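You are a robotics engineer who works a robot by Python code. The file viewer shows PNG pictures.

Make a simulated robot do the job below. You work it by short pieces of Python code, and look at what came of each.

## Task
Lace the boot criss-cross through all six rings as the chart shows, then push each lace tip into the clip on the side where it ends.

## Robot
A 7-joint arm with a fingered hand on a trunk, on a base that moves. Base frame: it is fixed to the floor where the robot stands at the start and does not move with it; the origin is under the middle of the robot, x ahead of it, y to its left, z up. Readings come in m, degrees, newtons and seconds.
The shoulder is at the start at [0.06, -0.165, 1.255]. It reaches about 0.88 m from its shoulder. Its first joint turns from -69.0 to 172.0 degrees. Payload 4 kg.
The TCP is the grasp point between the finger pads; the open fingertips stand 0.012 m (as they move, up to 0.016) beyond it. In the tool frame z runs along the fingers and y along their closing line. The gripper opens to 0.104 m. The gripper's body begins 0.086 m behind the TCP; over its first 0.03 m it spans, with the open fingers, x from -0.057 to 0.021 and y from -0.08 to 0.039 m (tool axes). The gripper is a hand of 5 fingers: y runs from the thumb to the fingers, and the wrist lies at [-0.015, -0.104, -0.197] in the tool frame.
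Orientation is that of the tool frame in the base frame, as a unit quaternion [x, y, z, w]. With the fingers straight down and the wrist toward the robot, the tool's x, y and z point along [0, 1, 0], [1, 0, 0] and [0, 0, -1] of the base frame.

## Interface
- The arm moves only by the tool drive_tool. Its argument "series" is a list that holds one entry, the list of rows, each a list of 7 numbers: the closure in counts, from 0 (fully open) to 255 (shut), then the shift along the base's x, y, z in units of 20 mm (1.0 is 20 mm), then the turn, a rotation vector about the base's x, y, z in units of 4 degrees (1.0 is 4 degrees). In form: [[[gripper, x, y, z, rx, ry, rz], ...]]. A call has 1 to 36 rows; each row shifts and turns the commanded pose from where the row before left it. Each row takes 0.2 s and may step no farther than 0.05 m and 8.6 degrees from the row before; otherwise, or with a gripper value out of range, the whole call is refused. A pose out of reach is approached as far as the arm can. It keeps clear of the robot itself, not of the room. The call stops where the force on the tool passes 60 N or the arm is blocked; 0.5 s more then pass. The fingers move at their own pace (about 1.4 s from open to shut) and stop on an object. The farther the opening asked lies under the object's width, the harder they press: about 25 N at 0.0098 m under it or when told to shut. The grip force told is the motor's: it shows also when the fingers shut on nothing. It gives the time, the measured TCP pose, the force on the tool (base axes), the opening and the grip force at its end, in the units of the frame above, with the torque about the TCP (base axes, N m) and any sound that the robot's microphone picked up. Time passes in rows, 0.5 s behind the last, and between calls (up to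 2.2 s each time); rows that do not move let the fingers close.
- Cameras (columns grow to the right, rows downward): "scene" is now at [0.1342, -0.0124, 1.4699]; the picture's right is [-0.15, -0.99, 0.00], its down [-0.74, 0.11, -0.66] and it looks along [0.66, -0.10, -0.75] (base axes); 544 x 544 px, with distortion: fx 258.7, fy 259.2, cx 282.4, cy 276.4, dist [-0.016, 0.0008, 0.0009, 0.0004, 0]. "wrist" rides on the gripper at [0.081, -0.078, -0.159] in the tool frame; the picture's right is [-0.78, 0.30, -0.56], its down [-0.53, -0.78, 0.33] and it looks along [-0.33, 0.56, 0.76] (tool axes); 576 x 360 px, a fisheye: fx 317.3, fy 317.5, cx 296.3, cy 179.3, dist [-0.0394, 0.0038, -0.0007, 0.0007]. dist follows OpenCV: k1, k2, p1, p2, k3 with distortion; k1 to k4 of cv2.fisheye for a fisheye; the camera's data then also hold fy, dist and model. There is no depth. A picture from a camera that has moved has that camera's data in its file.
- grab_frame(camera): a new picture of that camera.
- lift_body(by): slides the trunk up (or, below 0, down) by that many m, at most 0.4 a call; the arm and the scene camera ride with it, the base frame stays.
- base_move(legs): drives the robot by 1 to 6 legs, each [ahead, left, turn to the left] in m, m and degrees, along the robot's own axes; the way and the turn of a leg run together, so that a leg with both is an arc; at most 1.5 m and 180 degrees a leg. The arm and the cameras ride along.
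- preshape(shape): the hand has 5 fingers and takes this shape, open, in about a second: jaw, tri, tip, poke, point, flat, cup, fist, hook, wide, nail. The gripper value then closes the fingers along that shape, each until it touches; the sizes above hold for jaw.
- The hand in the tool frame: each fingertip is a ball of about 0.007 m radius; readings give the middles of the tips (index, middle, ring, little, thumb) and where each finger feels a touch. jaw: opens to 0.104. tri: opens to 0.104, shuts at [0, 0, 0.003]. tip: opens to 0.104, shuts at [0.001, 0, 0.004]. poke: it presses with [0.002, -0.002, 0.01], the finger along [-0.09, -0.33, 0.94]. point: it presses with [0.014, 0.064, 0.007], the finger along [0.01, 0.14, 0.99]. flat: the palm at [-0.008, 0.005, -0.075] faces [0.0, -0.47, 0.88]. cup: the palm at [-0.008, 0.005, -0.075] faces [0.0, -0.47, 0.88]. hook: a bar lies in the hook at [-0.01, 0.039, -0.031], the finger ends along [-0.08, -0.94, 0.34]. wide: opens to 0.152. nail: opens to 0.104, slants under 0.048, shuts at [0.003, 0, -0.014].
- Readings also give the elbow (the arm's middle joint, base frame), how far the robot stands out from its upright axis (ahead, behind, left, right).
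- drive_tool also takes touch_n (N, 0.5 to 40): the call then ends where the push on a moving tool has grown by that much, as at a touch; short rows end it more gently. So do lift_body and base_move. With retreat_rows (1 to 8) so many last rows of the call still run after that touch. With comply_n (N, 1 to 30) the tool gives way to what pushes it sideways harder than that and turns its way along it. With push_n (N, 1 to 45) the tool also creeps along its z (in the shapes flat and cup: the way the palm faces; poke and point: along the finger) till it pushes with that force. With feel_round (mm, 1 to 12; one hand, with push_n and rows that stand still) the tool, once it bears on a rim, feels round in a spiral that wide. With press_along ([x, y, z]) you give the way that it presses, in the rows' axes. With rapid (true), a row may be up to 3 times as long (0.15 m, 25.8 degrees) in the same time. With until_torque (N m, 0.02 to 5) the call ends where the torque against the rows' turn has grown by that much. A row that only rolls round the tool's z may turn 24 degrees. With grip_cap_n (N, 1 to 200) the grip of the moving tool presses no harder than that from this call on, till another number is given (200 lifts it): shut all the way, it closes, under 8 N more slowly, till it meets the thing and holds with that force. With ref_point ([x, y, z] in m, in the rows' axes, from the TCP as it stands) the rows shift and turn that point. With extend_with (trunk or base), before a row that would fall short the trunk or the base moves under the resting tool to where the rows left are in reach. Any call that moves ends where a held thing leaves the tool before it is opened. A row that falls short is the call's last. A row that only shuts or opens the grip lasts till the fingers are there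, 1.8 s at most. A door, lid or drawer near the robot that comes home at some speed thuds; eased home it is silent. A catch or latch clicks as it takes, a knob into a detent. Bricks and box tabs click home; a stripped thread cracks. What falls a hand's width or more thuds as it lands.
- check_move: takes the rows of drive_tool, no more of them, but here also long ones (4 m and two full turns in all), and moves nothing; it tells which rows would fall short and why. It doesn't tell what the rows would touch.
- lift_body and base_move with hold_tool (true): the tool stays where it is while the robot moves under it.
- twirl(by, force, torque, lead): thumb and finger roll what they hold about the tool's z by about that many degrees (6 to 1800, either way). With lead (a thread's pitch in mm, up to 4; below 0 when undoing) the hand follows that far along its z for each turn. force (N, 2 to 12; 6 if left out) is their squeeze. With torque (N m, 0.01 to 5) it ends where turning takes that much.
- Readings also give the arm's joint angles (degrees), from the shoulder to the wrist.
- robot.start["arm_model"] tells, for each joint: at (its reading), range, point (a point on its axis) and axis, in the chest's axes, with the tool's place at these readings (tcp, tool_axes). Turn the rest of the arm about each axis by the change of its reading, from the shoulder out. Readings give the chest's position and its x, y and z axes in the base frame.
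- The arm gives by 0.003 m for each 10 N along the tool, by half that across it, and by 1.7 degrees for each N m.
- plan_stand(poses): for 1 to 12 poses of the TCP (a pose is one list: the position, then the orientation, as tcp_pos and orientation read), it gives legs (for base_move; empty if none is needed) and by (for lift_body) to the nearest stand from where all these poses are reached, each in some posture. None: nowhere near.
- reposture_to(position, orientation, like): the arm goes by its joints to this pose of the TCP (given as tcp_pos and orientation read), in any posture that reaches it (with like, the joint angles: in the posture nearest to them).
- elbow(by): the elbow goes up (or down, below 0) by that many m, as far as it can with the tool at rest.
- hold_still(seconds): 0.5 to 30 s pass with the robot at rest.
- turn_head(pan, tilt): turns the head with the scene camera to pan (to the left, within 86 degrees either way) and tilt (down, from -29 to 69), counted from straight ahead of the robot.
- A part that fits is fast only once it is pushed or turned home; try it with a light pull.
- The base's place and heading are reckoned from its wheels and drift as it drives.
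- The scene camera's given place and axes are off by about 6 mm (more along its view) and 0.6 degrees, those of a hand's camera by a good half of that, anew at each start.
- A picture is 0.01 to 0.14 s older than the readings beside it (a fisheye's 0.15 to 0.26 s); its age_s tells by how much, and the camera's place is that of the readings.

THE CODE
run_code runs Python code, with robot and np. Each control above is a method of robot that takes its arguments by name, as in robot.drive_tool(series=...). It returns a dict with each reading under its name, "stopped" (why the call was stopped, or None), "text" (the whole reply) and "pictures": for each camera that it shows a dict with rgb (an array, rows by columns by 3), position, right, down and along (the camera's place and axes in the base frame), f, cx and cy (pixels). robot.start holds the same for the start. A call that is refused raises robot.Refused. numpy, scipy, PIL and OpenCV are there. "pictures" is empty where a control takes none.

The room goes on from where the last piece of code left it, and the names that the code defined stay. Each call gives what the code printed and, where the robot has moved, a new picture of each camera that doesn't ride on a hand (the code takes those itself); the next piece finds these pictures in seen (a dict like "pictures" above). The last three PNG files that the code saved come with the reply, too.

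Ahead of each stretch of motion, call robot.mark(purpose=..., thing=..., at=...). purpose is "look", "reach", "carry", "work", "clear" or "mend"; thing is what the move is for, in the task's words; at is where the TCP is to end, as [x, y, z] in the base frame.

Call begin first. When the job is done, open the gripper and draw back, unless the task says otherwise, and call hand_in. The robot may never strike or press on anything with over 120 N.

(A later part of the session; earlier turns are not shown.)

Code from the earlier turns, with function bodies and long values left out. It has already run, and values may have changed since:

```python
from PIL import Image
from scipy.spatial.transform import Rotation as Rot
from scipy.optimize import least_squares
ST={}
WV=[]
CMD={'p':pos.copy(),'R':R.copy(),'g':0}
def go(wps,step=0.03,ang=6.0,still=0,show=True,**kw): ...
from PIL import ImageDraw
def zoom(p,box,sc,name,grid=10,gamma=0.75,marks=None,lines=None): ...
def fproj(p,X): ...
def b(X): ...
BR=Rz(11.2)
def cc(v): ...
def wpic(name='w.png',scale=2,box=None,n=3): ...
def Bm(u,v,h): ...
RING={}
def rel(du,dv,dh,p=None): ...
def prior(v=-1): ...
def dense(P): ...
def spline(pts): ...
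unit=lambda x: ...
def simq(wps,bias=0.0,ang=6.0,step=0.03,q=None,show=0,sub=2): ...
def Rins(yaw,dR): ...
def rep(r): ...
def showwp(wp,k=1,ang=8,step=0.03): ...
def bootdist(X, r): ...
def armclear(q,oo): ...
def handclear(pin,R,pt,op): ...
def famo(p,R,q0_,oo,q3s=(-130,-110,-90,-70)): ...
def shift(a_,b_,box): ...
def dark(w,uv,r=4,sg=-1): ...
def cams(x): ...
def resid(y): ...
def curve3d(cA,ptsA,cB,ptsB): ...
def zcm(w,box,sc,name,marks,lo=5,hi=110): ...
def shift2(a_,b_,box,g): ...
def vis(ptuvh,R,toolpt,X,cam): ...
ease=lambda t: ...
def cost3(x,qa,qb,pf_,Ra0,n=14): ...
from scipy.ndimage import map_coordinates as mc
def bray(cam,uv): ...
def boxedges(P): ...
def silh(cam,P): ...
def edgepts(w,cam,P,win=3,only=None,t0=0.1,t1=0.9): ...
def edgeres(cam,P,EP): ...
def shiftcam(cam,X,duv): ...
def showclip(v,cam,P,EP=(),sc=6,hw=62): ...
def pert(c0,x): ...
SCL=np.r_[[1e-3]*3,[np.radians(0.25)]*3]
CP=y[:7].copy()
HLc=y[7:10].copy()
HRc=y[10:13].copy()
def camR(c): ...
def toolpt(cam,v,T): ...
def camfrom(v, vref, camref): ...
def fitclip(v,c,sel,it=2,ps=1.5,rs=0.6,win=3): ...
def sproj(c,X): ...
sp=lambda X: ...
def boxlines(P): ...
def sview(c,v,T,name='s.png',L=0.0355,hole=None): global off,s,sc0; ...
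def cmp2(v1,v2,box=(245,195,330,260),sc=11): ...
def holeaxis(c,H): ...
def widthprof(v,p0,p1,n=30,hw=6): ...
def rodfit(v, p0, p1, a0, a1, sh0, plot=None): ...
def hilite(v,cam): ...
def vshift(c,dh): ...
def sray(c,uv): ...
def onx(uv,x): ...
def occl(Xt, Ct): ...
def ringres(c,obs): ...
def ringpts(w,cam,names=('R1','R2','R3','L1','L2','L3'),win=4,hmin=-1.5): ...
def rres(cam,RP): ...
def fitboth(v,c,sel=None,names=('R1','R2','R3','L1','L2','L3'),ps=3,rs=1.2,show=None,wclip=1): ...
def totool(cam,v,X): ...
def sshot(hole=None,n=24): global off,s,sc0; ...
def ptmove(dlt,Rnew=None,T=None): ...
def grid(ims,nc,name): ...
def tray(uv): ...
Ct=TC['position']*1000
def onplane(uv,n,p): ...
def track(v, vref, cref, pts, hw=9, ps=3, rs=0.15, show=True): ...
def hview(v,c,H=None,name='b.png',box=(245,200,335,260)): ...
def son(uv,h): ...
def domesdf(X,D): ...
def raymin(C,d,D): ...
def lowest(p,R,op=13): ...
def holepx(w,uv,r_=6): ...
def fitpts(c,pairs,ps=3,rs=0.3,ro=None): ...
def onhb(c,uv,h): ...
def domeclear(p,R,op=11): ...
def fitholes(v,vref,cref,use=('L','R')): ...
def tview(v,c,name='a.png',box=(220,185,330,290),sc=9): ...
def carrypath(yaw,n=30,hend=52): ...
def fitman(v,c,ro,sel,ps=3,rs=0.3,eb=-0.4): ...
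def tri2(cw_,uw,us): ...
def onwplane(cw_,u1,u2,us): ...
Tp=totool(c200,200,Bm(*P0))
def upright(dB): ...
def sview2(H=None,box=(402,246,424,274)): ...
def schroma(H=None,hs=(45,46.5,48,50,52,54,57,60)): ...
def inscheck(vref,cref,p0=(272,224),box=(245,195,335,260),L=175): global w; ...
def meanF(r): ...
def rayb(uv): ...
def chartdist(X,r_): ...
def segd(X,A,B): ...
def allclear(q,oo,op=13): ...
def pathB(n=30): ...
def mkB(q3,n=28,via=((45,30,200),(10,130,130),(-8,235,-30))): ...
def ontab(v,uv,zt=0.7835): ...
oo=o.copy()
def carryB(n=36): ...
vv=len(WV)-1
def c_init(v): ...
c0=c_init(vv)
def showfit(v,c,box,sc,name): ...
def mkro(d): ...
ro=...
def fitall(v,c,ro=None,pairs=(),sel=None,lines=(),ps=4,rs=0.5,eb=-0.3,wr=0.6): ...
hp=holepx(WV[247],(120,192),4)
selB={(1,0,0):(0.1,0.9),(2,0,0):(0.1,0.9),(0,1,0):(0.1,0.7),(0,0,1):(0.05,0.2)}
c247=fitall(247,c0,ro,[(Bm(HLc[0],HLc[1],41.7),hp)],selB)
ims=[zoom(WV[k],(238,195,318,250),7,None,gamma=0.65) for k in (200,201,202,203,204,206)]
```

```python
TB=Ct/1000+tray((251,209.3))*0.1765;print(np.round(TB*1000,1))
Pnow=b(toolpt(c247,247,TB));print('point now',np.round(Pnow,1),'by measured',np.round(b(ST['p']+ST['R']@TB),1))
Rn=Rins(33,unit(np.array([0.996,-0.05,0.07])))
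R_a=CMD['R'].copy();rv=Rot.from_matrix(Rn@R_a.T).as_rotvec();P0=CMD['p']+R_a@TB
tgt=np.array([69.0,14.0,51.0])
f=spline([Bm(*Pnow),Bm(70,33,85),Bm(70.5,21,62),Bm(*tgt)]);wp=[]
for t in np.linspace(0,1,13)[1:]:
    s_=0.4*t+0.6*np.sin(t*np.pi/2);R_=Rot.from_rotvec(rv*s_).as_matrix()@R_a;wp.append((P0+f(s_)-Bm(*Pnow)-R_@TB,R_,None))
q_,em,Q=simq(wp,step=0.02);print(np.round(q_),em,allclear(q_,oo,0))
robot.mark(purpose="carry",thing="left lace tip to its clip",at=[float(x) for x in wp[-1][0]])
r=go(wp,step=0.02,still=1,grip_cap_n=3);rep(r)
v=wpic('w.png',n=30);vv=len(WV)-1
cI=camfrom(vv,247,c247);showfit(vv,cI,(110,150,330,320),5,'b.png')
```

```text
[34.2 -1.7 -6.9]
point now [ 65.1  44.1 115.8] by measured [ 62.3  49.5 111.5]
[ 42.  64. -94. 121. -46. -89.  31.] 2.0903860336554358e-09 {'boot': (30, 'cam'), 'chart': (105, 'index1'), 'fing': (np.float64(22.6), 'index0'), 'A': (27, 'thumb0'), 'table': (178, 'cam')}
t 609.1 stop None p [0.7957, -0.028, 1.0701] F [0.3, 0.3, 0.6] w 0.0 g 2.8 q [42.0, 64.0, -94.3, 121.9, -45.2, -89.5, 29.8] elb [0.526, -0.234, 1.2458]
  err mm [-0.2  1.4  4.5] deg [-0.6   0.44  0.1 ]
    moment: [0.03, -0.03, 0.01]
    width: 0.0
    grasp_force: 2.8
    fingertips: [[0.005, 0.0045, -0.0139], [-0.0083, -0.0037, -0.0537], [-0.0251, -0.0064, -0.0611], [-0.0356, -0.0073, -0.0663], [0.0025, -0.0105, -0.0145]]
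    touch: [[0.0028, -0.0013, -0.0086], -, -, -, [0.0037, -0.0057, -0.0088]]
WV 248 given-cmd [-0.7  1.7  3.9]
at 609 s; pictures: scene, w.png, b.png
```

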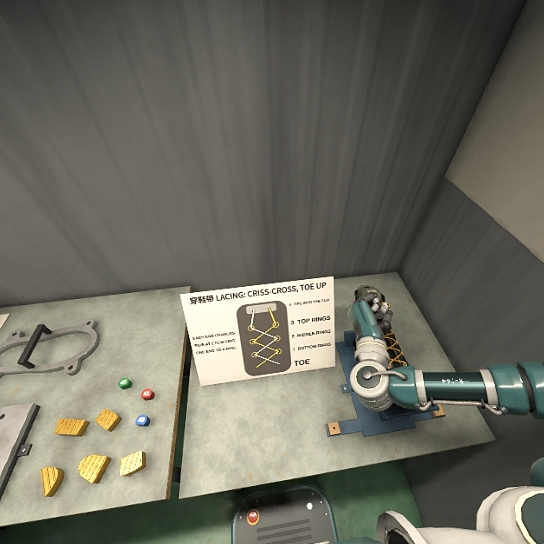

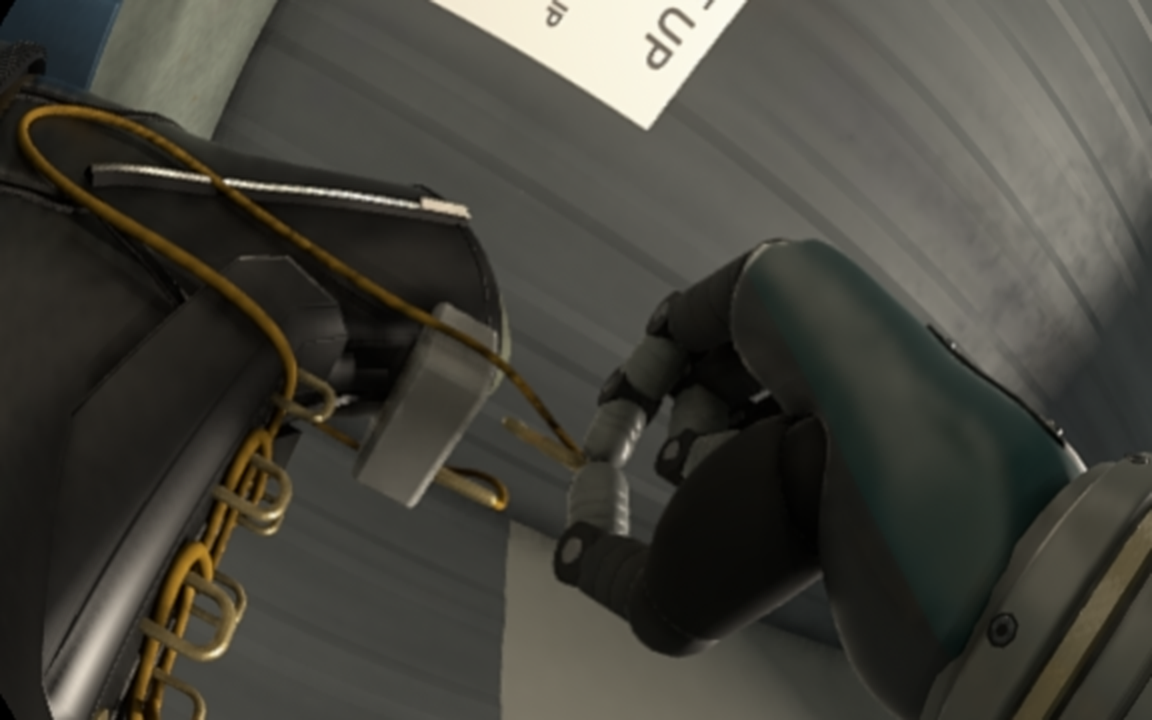

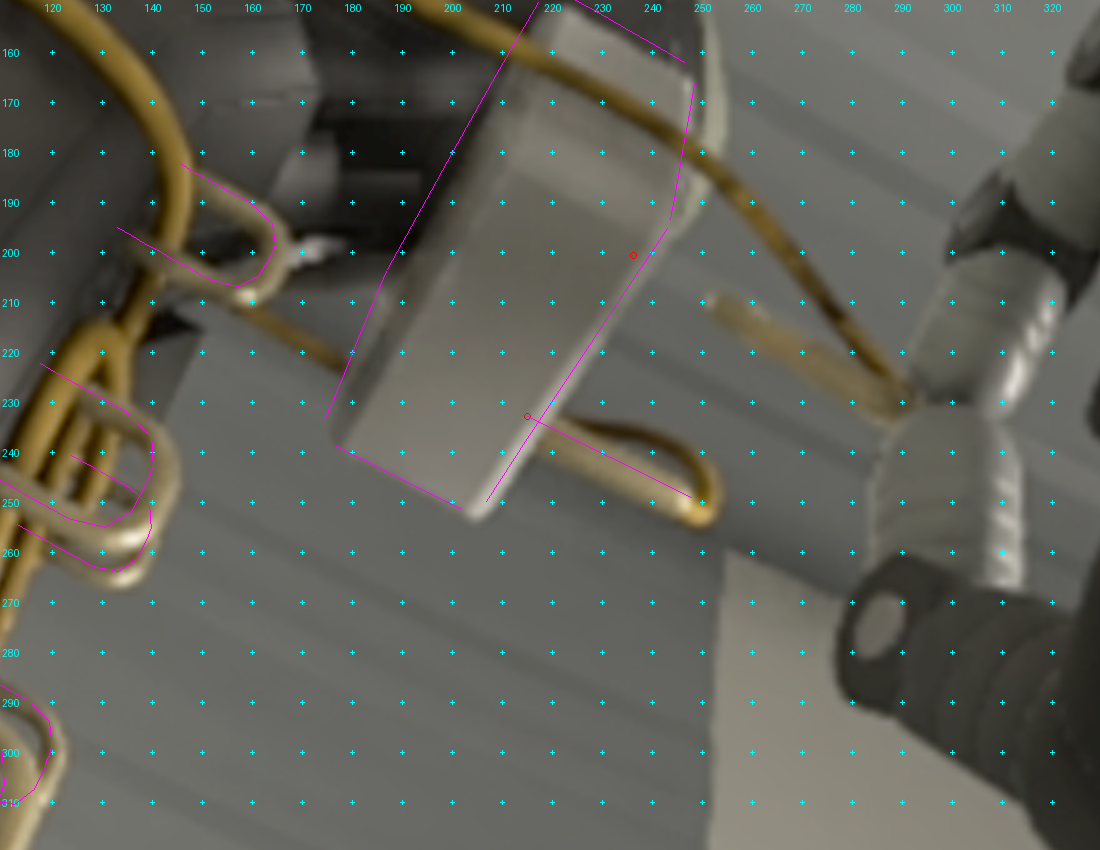

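```python
zoom(WV[248],(100,175,180,275),11,'a.png',gamma=0.7,grid=5)
zoom(WV[248],(60,275,135,360),12,'b.png',gamma=0.7,grid=5)
zoom(WV[248],(165,140,300,270),8,'c.png',gamma=0.7,grid=5)
```

```text
at 609 s; pictures: a.png, b.png, c.png
```

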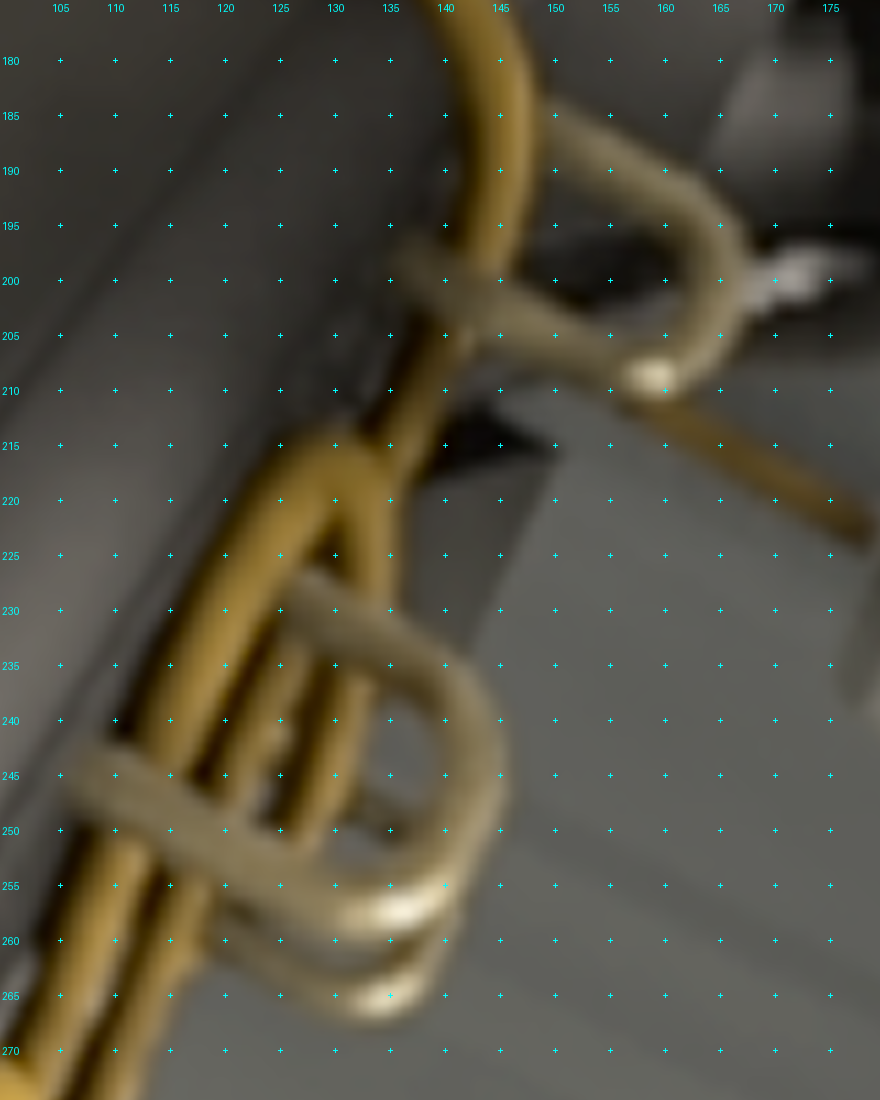

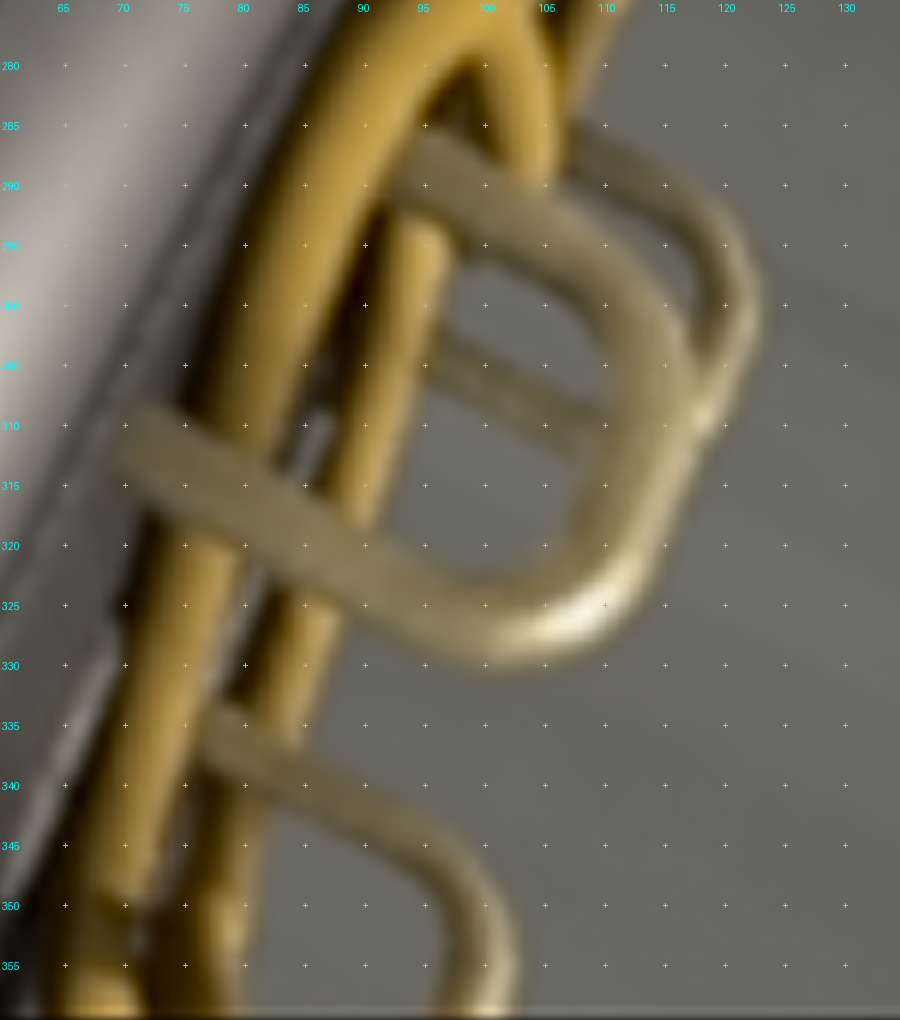

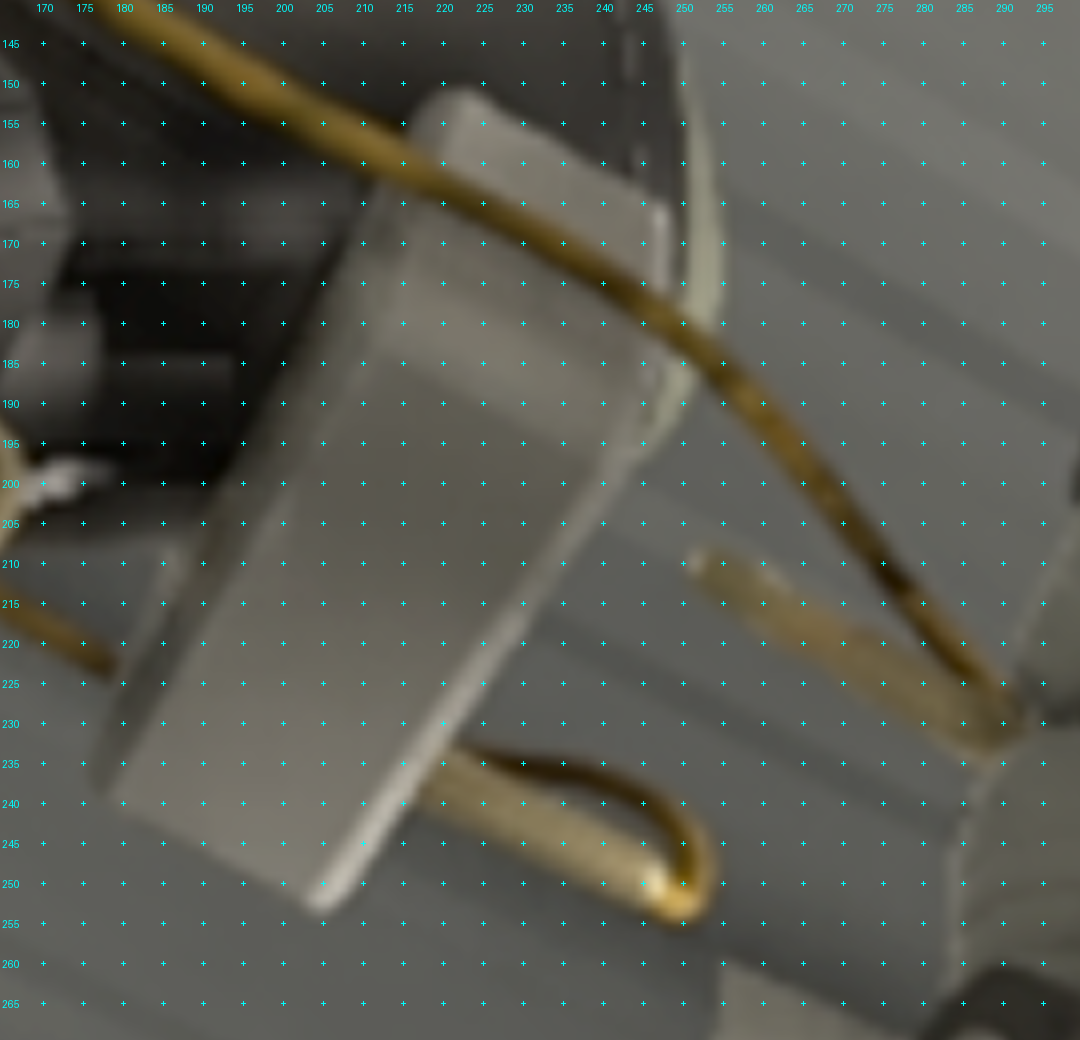

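```python
ro248=mkro({'L3':[(151.5,187),(156,189.6),(160.5,192.3),(164.7,199),(164.3,203),(153,207),(148,204.5),(141,200.8),(159.5,208.5)],
'L2':[(128,229.8),(133,232.3),(137.5,234.8),(142.6,244),(141.3,250),(134,256.7),(125,254.2),(118,250.5),(110,246.3)],
'R3':[(123,260.8),(128,263.8),(133.5,265.3)],
'L1':[(96,289.5),(101,292),(106,294.7),(114,306),(113,313),(110.5,320),(102,326.6),(92,323.3),(84,319),(74,313.5)],
'R2':[(109,287.7),(114,290.2),(120.5,298.5),(119.7,303.5),(99,305.8),(104,308.5)],
'R1':[(80,337),(86,340.3),(92,343.2),(99.6,353),(99.3,357)]})
print(list(silh(cI,CP).keys()))
selC={(1,0,1):(0.1,0.8),(2,0,0):(0.1,0.9),(2,1,1):(0.1,0.9)}
c248=fitall(248,cI,ro248,(),selC,ps=5,rs=0.5)
def axisfit(v,p0,p1,wmax=7,ch=None):
    # centre line of a rod between two pixels, from the colour (yellow) profile
    im=WV[v]['rgb'].astype(float);Y=(im[...,0]+im[...,1])/2-im[...,2] if ch is None else ch(im)
    p0=np.array(p0,float);p1=np.array(p1,float);t=unit(p1-p0);n=np.array([-t[1],t[0]]);out=[]
    for a in np.arange(0,np.linalg.norm(p1-p0),1.0):
        ss=np.arange(-wmax,wmax+.01,0.1);P=p0+t*a+ss[:,None]*n;pr=mc(Y,[P[:,1],P[:,0]],order=3);i=np.argmax(pr*(abs(ss)<3));bg=min(pr[:10].mean(),pr[-10:].mean());half=(np.percentile(pr[abs(ss-ss[i])<2],50)+bg)/2
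        j=i
        while j>0 and pr[j]>half: j-=1
        l=i
        while l<len(ss)-1 and pr[l]>half: l+=1
        out.append((a,(ss[j]+ss[l])/2,ss[l]-ss[j]))
    out=np.array(out);k=np.polyfit(out[:,0],out[:,1],1);L_=out[-1,0]
    print('width',np.round(out[::3,2],1),'slope',round(np.degrees(np.arctan2(t[1],t[0])+np.arctan(k[0])),1))
    return p0+n*k[1],p0+t*L_+n*(k[1]+k[0]*L_)
a0,a1=axisfit(248,(229,241.5),(243,248.8),wmax=5.5);print(a0,a1)
for uv in (a0,a1):
    C,D=bray(c248,uv);t_=((HRc[:2]-C[:2])@D[0][:2])/(D[0][:2]@D[0][:2]);print('A axis at hole distance',np.round(C+D[0]*t_,2))
b0,b1=axisfit(248,(255,211.5),(274,222.5),wmax=6);print(b0,b1)
for L_ in (173,175,177):
    C,D=bray(c248,(250.6,208.9));print(L_,np.round(C+D[0]*L_,2))
print(D, 'measured',np.round(b(ST['p']+ST['R']@TB),1))
showfit(248,c248,(60,140,300,360),5,'b.png')
```

```text
[(0, 0, 0), (0, 1, 1), (1, 0, 1), (1, 1, 0), (2, 0, 0), (2, 1, 1)]
dx [ 0.28  0.7  -1.37] rot [-0.31  0.15  0.21] eb -0.72 cam [-77.6 104.1   8.9]
 ring [-0.3 -0.3 -0.4 -2.  -1.6 -0.3 -0.   0.2 -0.8 -0.6 -0.3 -0.2 -0.4  0.2 -0.6 -0.9 -0.7 -0.3 -0.2  0.  -0.2 -0.8 -0.5 -0.5  0.4  0.6  1.   0.  -0.8 -0.7 -0.4 -0.4 -0.2 -1.  -1.1 -0.4 -0.4 -0.6 -0.6
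 -0.3 -0.2 -0.3]
 edges {(2, 1, 1): (-0.84, 6), (1, 0, 1): (-0.64, 15), (2, 0, 0): (-1.01, 6)}
width [7.3 7.  6.9 7.  6.9 6.9] slope 26.3
[229.0906 241.3262] [242.5451 247.9661]
A axis at hole distance [ 70.49 -13.6   50.45]
A axis at hole distance [ 70.47 -13.61  59.85]
width [6.4 6.7 6.8 6.7 6.7 6.5 6.9 7.5] slope 30.8
[254.9091 211.657 ] [272.9506 222.4076]
173 [66.34 16.62 48.52]
175 [68.   15.61 48.98]
177 [69.66 14.6  49.44]
[[ 0.8319 -0.5056  0.2288]] measured [64.7 19.  49.8]
at 609 s; pictures: b.png
```

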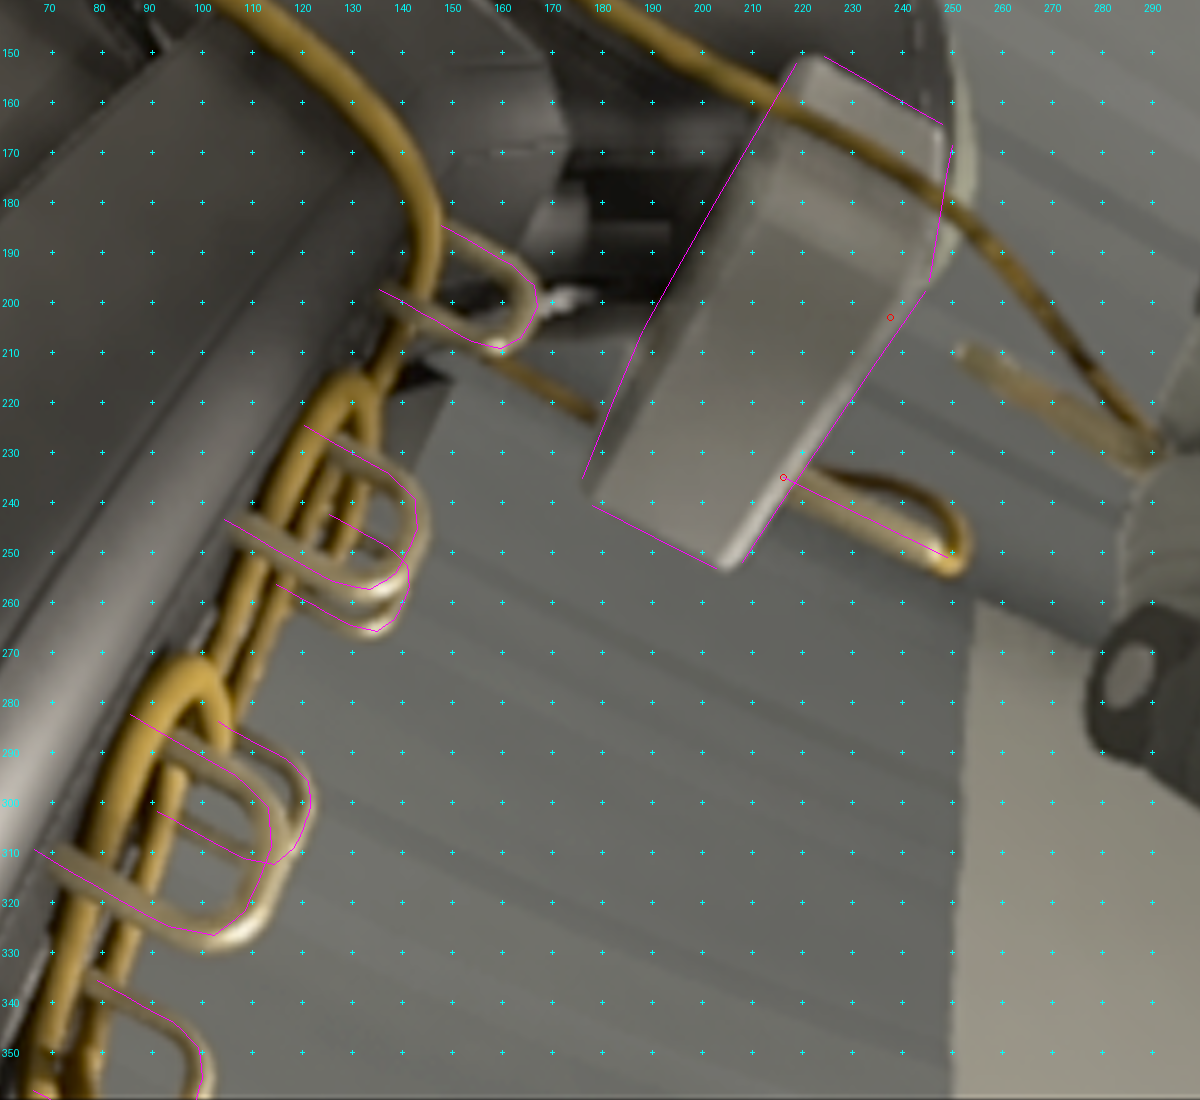

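```python
LB=176.0
def ptB(c,uv=(250.6,208.9),L=None):
    C,D=bray(c,uv);return C+D[0]*(LB if L is None else L)
P_=ptB(c248);d=np.array([HLc[0]-P_[0],HLc[1]-P_[1],-3.6]);print(d)
robot.mark(purpose="work",thing="left lace tip into its clip",at=[float(x) for x in rel(d[0],d[1],-14)])
r=go([(rel(*d),CMD['R'],255,0.0015)],still=2,grip_cap_n=3);rep(r)
v=wpic(None,n=30);vv=len(WV)-1
TP_=[(30,20,7),(0,20,7),(-30,20,7),(-25,20,5),(0,-20,7),(-24,-20,6),(62,-24,41),(62,-24,21),(98,24.5,21),(98,24.5,40),(70.5,-13.6,63)]
c249=track(vv,248,c248,TP_,hw=9,ps=2,rs=0.15)
b0,b1=axisfit(vv,(255,211.5),(274,222.5),wmax=6);print(b0,b1)
print(np.round(ptB(c249),2),'cam',np.round(b(c249['position']),2))
def hviewB(v,c,name='b.png',box=(228,185,305,245),sc=14):
    return zoom(WV[v],box,sc,name,gamma=0.7,lines=[holeaxis(c,HLc)],marks=list(holeaxis(c,HLc))+[(250.6,208.9)])
hviewB(vv,c249)
```

```text
[ 1.6315 -1.5508 -3.6   ]
t 610.2 stop None p [0.7982, -0.0291, 1.0656] F [0.5, 0.3, -0.6] w 0.0 g 3.3 q [41.9, 63.7, -94.3, 120.9, -45.3, -89.0, 30.3] elb [0.5292, -0.2286, 1.2465]
  err mm [0.4 1.5 3.6] deg [-0.66  0.29 -0.06]
    mean force: [0.03, 0.05, -0.23]
    moment: [0.02, -0.01, 0.03]
    width: 0.0
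    grasp_force: 3.3
    fingertips: [[0.005, 0.0045, -0.0139], [-0.0083, -0.0037, -0.0537], [-0.0251, -0.0064, -0.0611], [-0.0356, -0.0073, -0.0663], [0.0025, -0.0105, -0.0145]]
    touch: [[0.003, -0.0012, -0.0096], -, -, -, [0.0032, -0.0051, -0.0091]]
WV 249 given-cmd [0.2 0.4 3.4]
track dx [ 0.08 -0.2   1.51] rot [0.17 0.05 0.09] res [0.4 0.2 0.2 2.4 1.5 0.4 0.1 0.1 0.4 0.2 0.1] [1 1 1 1 0 1 1 1 1 1 1]
width [6.6 6.8 7.  6.6 6.6 6.5 7.1 7.8] slope 30.1
[254.9095 211.6563] [273.0686 222.2037]
[70.64 13.28 47.13] cam [-75.62 102.48   6.79]
at 610 s; pictures: scene, b.png
```

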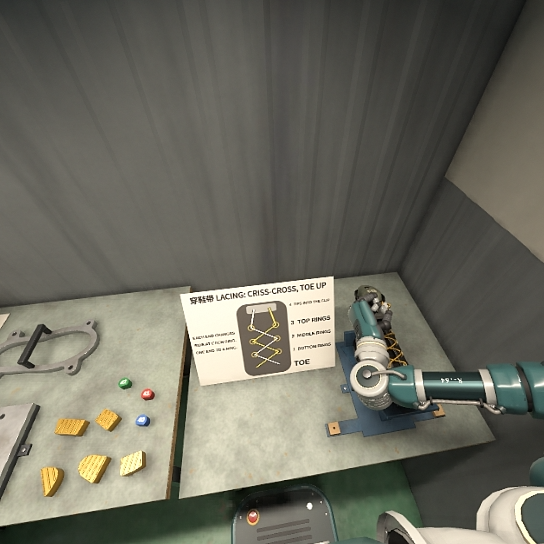

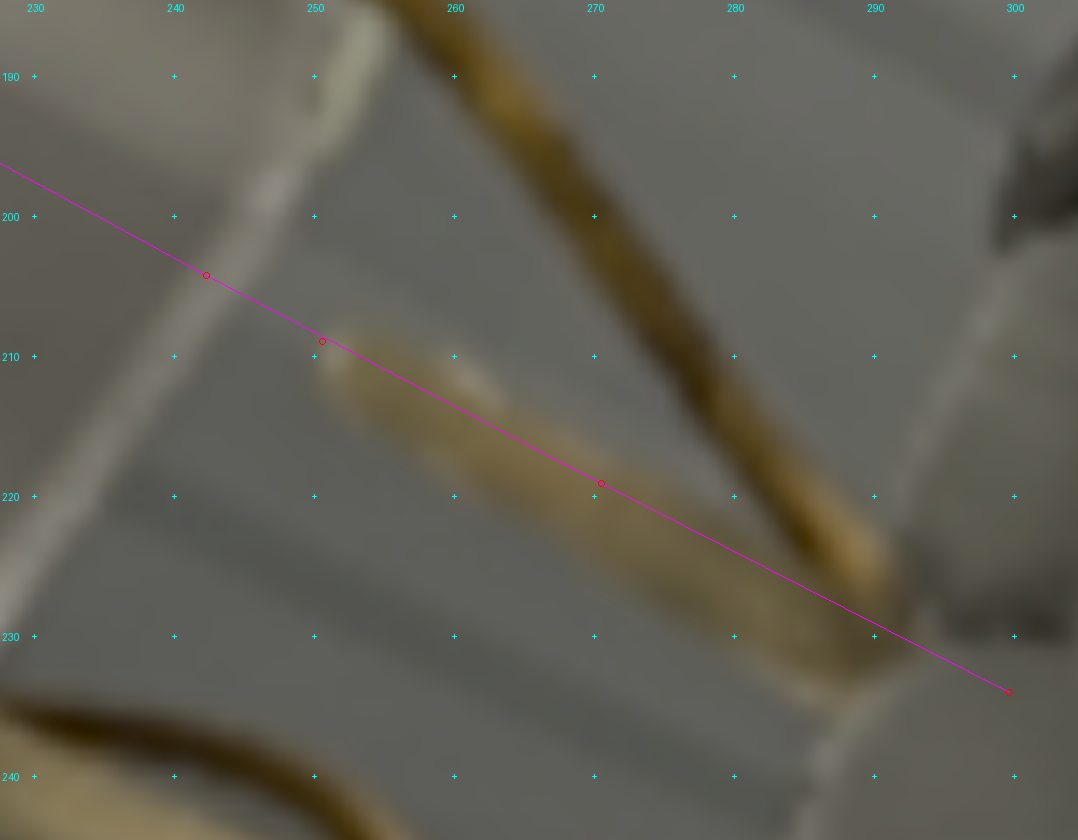

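```python
r=go([(rel(0.05,0.4,-1.5),CMD['R'],255,0.0015),(rel(0.05,0.4,-7.8),CMD['R'],255,0.0011)],still=3,grip_cap_n=3);rep(r)
v=wpic(None,n=24);vv=len(WV)-1
c250=track(vv,249,c249,TP_,hw=9,ps=2,rs=0.15)
print(np.round(ptB(c250,(250.6,209.3)),2),'cam',np.round(b(c250['position']),2))
grid([hviewB(249,c249,None,sc=12),hviewB(vv,c250,None,sc=12)],1,'b.png')
```

```text
t 612.5 stop None p [0.7979, -0.0272, 1.0567] F [0.5, 0.3, 1.5] w 0.0 g 3.3 q [43.2, 63.0, -96.5, 119.9, -45.2, -89.7, 31.4] elb [0.5328, -0.2291, 1.2401]
  err mm [0.2 3.  2.5] deg [-0.52  0.41  0.02]
    mean force: [-0.01, -0.05, 1.37]
    moment: [0.02, -0.02, -0.02]
    width: 0.0
    grasp_force: 3.3
    fingertips: [[0.005, 0.0045, -0.0139], [-0.0083, -0.0037, -0.0537], [-0.0251, -0.0064, -0.0611], [-0.0356, -0.0073, -0.0663], [0.0025, -0.0105, -0.0145]]
    touch: [[0.0019, -0.0016, -0.0093], -, -, -, [0.0022, -0.0054, -0.0089]]
WV 250 given-cmd [1.6 1.2 3.7]
track dx [ 0.9   0.1  -0.64] rot [-0.02 -0.23 -0.01] res [0.1 0.4 0.1 1.4 4.2 9.9 0.1 0.2 0.3 1.4 0.4] [0 1 1 0 0 0 1 1 1 1 1]
[71.38 13.71 38.82] cam [-74.75 103.    -1.78]
at 613 s; pictures: scene, b.png
```

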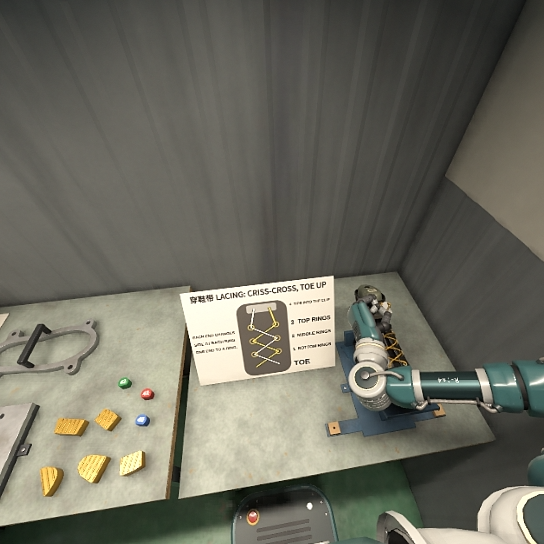

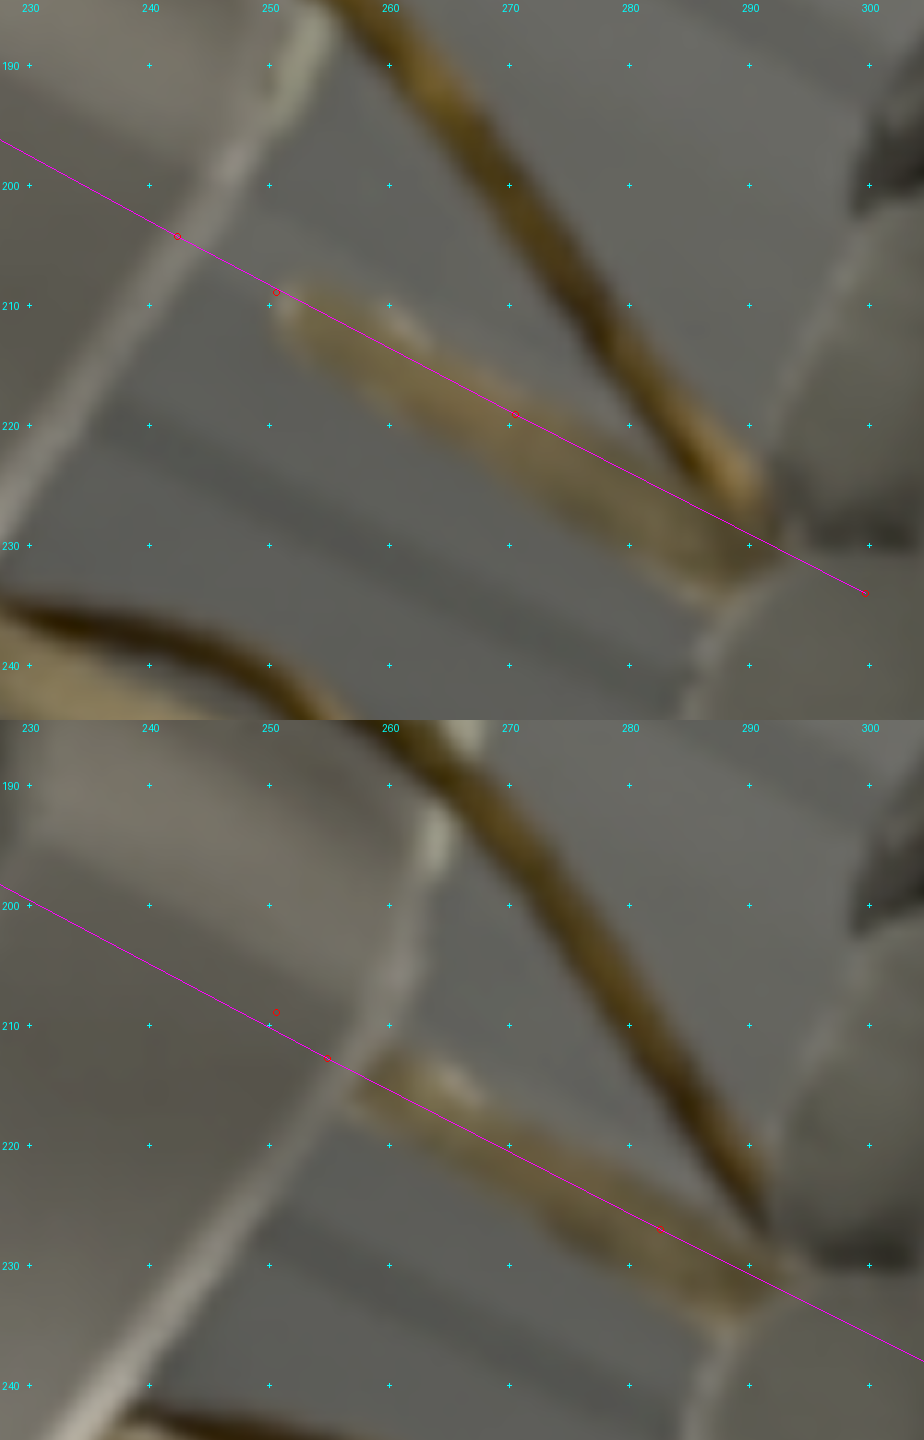

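```python
def strip(v,p0,p1,w=8,sc=14,ch='rgb'):
    im=WV[v]['rgb'].astype(float);p0=np.array(p0,float);t=unit(np.array(p1)-p0);n=np.array([-t[1],t[0]])
    A=np.arange(-4,np.linalg.norm(np.array(p1)-p0),1/sc);C=np.arange(-w,w,1/sc);P=p0+A[None,:,None]*t+C[:,None,None]*n
    out=np.stack([mc(im[...,k],[P[...,1],P[...,0]],order=3) for k in range(3)],-1)
    if ch=='b': g_=out[...,2]
    elif ch=='y': g_=-((out[...,0]+out[...,1])/2-out[...,2])
    else: g_=out.mean(2)
    lo,hi=np.percentile(g_,[2,90]);I=Image.fromarray(np.clip((g_-lo)/(hi-lo)*255,0,255).astype(np.uint8)).convert('RGB');d=ImageDraw.Draw(I)
    for a in range(0,50,5): d.line([((a+4)*sc,0),((a+4)*sc,8)],fill=(255,0,0));d.text(((a+4)*sc+2,2),str(a),fill=(255,0,0))
    d.text((2,I.height-12),'WV%d %s'%(v,ch),fill=(255,0,255));return I
grid([strip(k,(250.6,209.3),(293,234),ch=c_) for k in (245,249,250) for c_ in ('b','y')],2,'b.png')
```

```text
at 613 s; pictures: b.png
```

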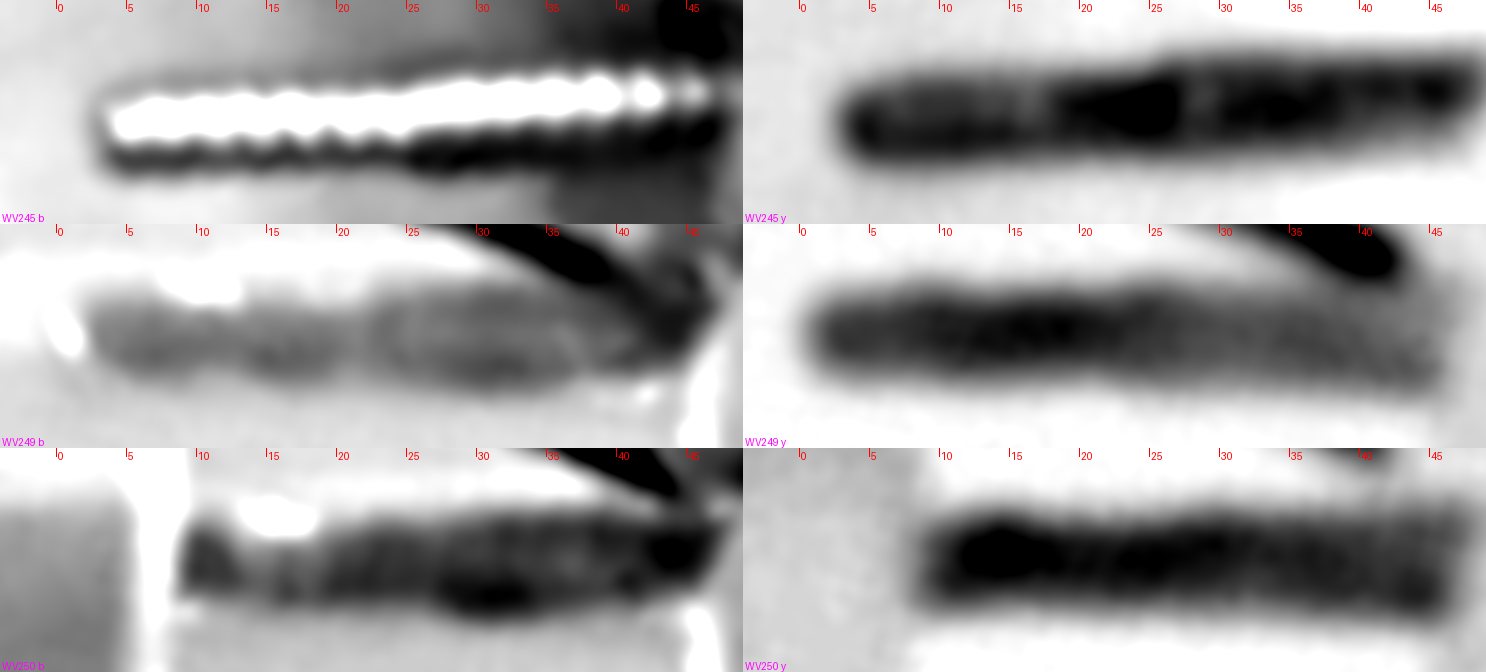

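```python
w=wpic(None,n=60);v251=len(WV)-1
robot.mark(purpose="mend",thing="left lace tip: re-aim at the clip hole",at=[float(x) for x in rel(0,0,5)])
r=go([(rel(0,0,5.5),CMD['R'],255,0.0015)],still=2,grip_cap_n=3);rep(r)
w=wpic(None,n=60);v252=len(WV)-1
grid([strip(k,(250.6,209.3),(293,234),ch=c_) for k in (249,v251,v252) for c_ in ('b','y')],2,'b.png')
grid([zoom(WV[k],(240,190,320,255),9,None,gamma=0.7) for k in (249,v251,v252)],2,'a.png')
```

```text
WV 251 given-cmd [1.6 1.2 3.7]
t 613.8 stop None p [0.7983, -0.029, 1.0628] F [0.4, 0.0, -0.1] w 0.0 g 3.5 q [43.5, 63.6, -96.1, 120.9, -44.9, -89.6, 30.8] elb [0.5315, -0.2309, 1.2448]
  err mm [0.6 1.2 3.1] deg [-0.52  0.41  0.02]
    mean force: [-0.12, -0.07, -0.04]
    moment: [0.01, 0.0, 0.0]
    width: 0.0
    grasp_force: 3.5
    fingertips: [[0.005, 0.0045, -0.0139], [-0.0083, -0.0037, -0.0537], [-0.0251, -0.0064, -0.0611], [-0.0356, -0.0073, -0.0663], [0.0025, -0.0105, -0.0145]]
    touch: [[0.0021, -0.0014, -0.0091], -, -, -, [0.0013, -0.0047, -0.0087]]
WV 252 given-cmd [0.5 2.3 4. ]
at 614 s; pictures: scene, b.png, a.png
```

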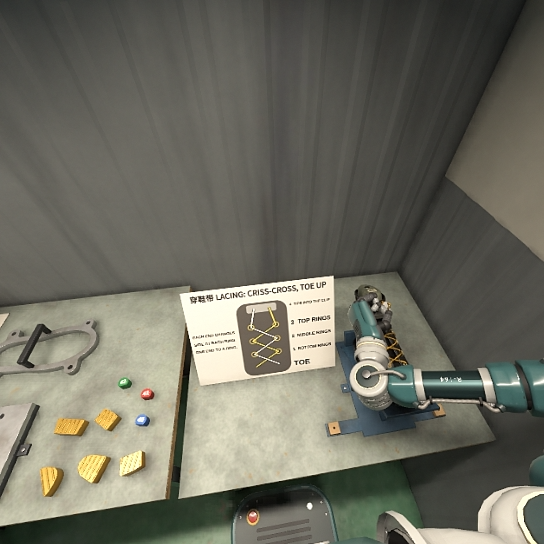

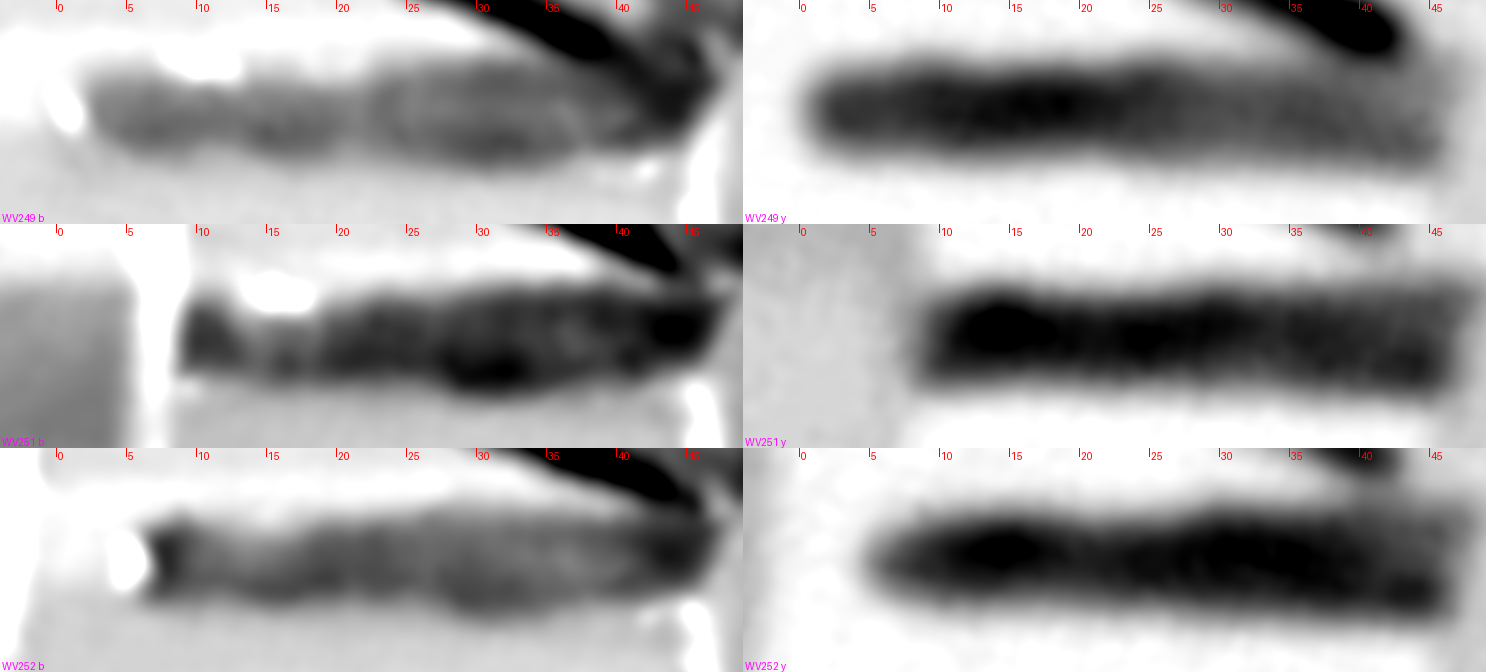

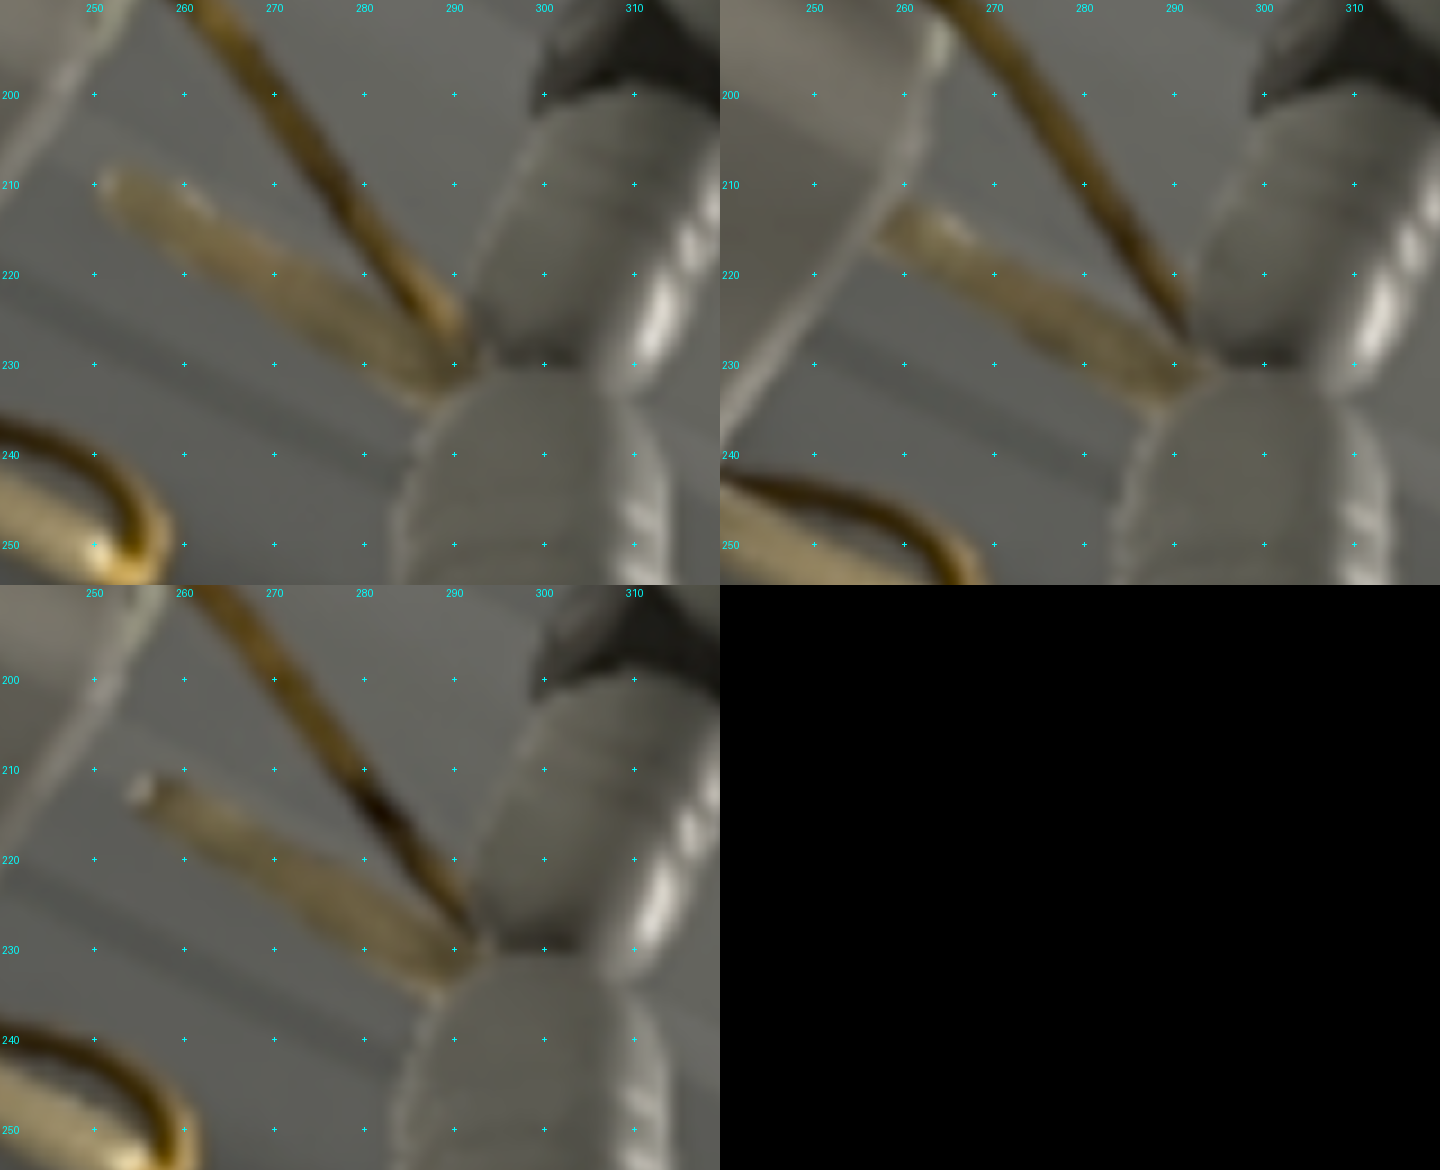

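```python
ks=(197,198,200,201,243,244,245,247,249,252)
ims=[zoom(WV[k],(242,198,322,250),9,None,gamma=0.7,grid=5) for k in ks]
for k,I in zip(ks,ims): ImageDraw.Draw(I).text((300,20),'WV%d'%k,fill=(255,0,0))
grid(ims[:4],2,'a.png');grid(ims[4:],2,'b.png')
for k in ks: print(k,WV[k]['tips'][0],WV[k]['tips'][4],np.round(-WV[k]['R'][2],3))
```

```text
197 [0.0041, 0.007, -0.014] [0.0029, -0.0089, -0.0158] [ 0.003 -0.003  1.   ]
198 [0.0041, 0.007, -0.014] [0.0021, -0.0091, -0.0151] [ 0.003 -0.003  1.   ]
200 [0.0041, 0.007, -0.014] [0.0021, -0.0091, -0.0151] [ 1.    -0.022 -0.011]
201 [0.0041, 0.007, -0.014] [0.0021, -0.0091, -0.0151] [ 0.989 -0.123  0.082]
243 [0.0029, 0.0129, -0.0134] [0.0037, -0.0127, -0.0152] [ 0.008 -0.052  0.999]
244 [0.0038, 0.0048, -0.014] [0.0025, -0.0105, -0.0145] [ 0.008 -0.052  0.999]
245 [0.0042, 0.0043, -0.0127] [0.0025, -0.0105, -0.0145] [ 0.008 -0.052  0.999]
247 [0.005, 0.0045, -0.0139] [0.0025, -0.0105, -0.0145] [ 0.991 -0.11   0.073]
249 [0.005, 0.0045, -0.0139] [0.0025, -0.0105, -0.0145] [ 0.997 -0.038  0.065]
252 [0.005, 0.0045, -0.0139] [0.0025, -0.0105, -0.0145] [ 0.997 -0.039  0.068]
at 614 s; pictures: a.png, b.png
```

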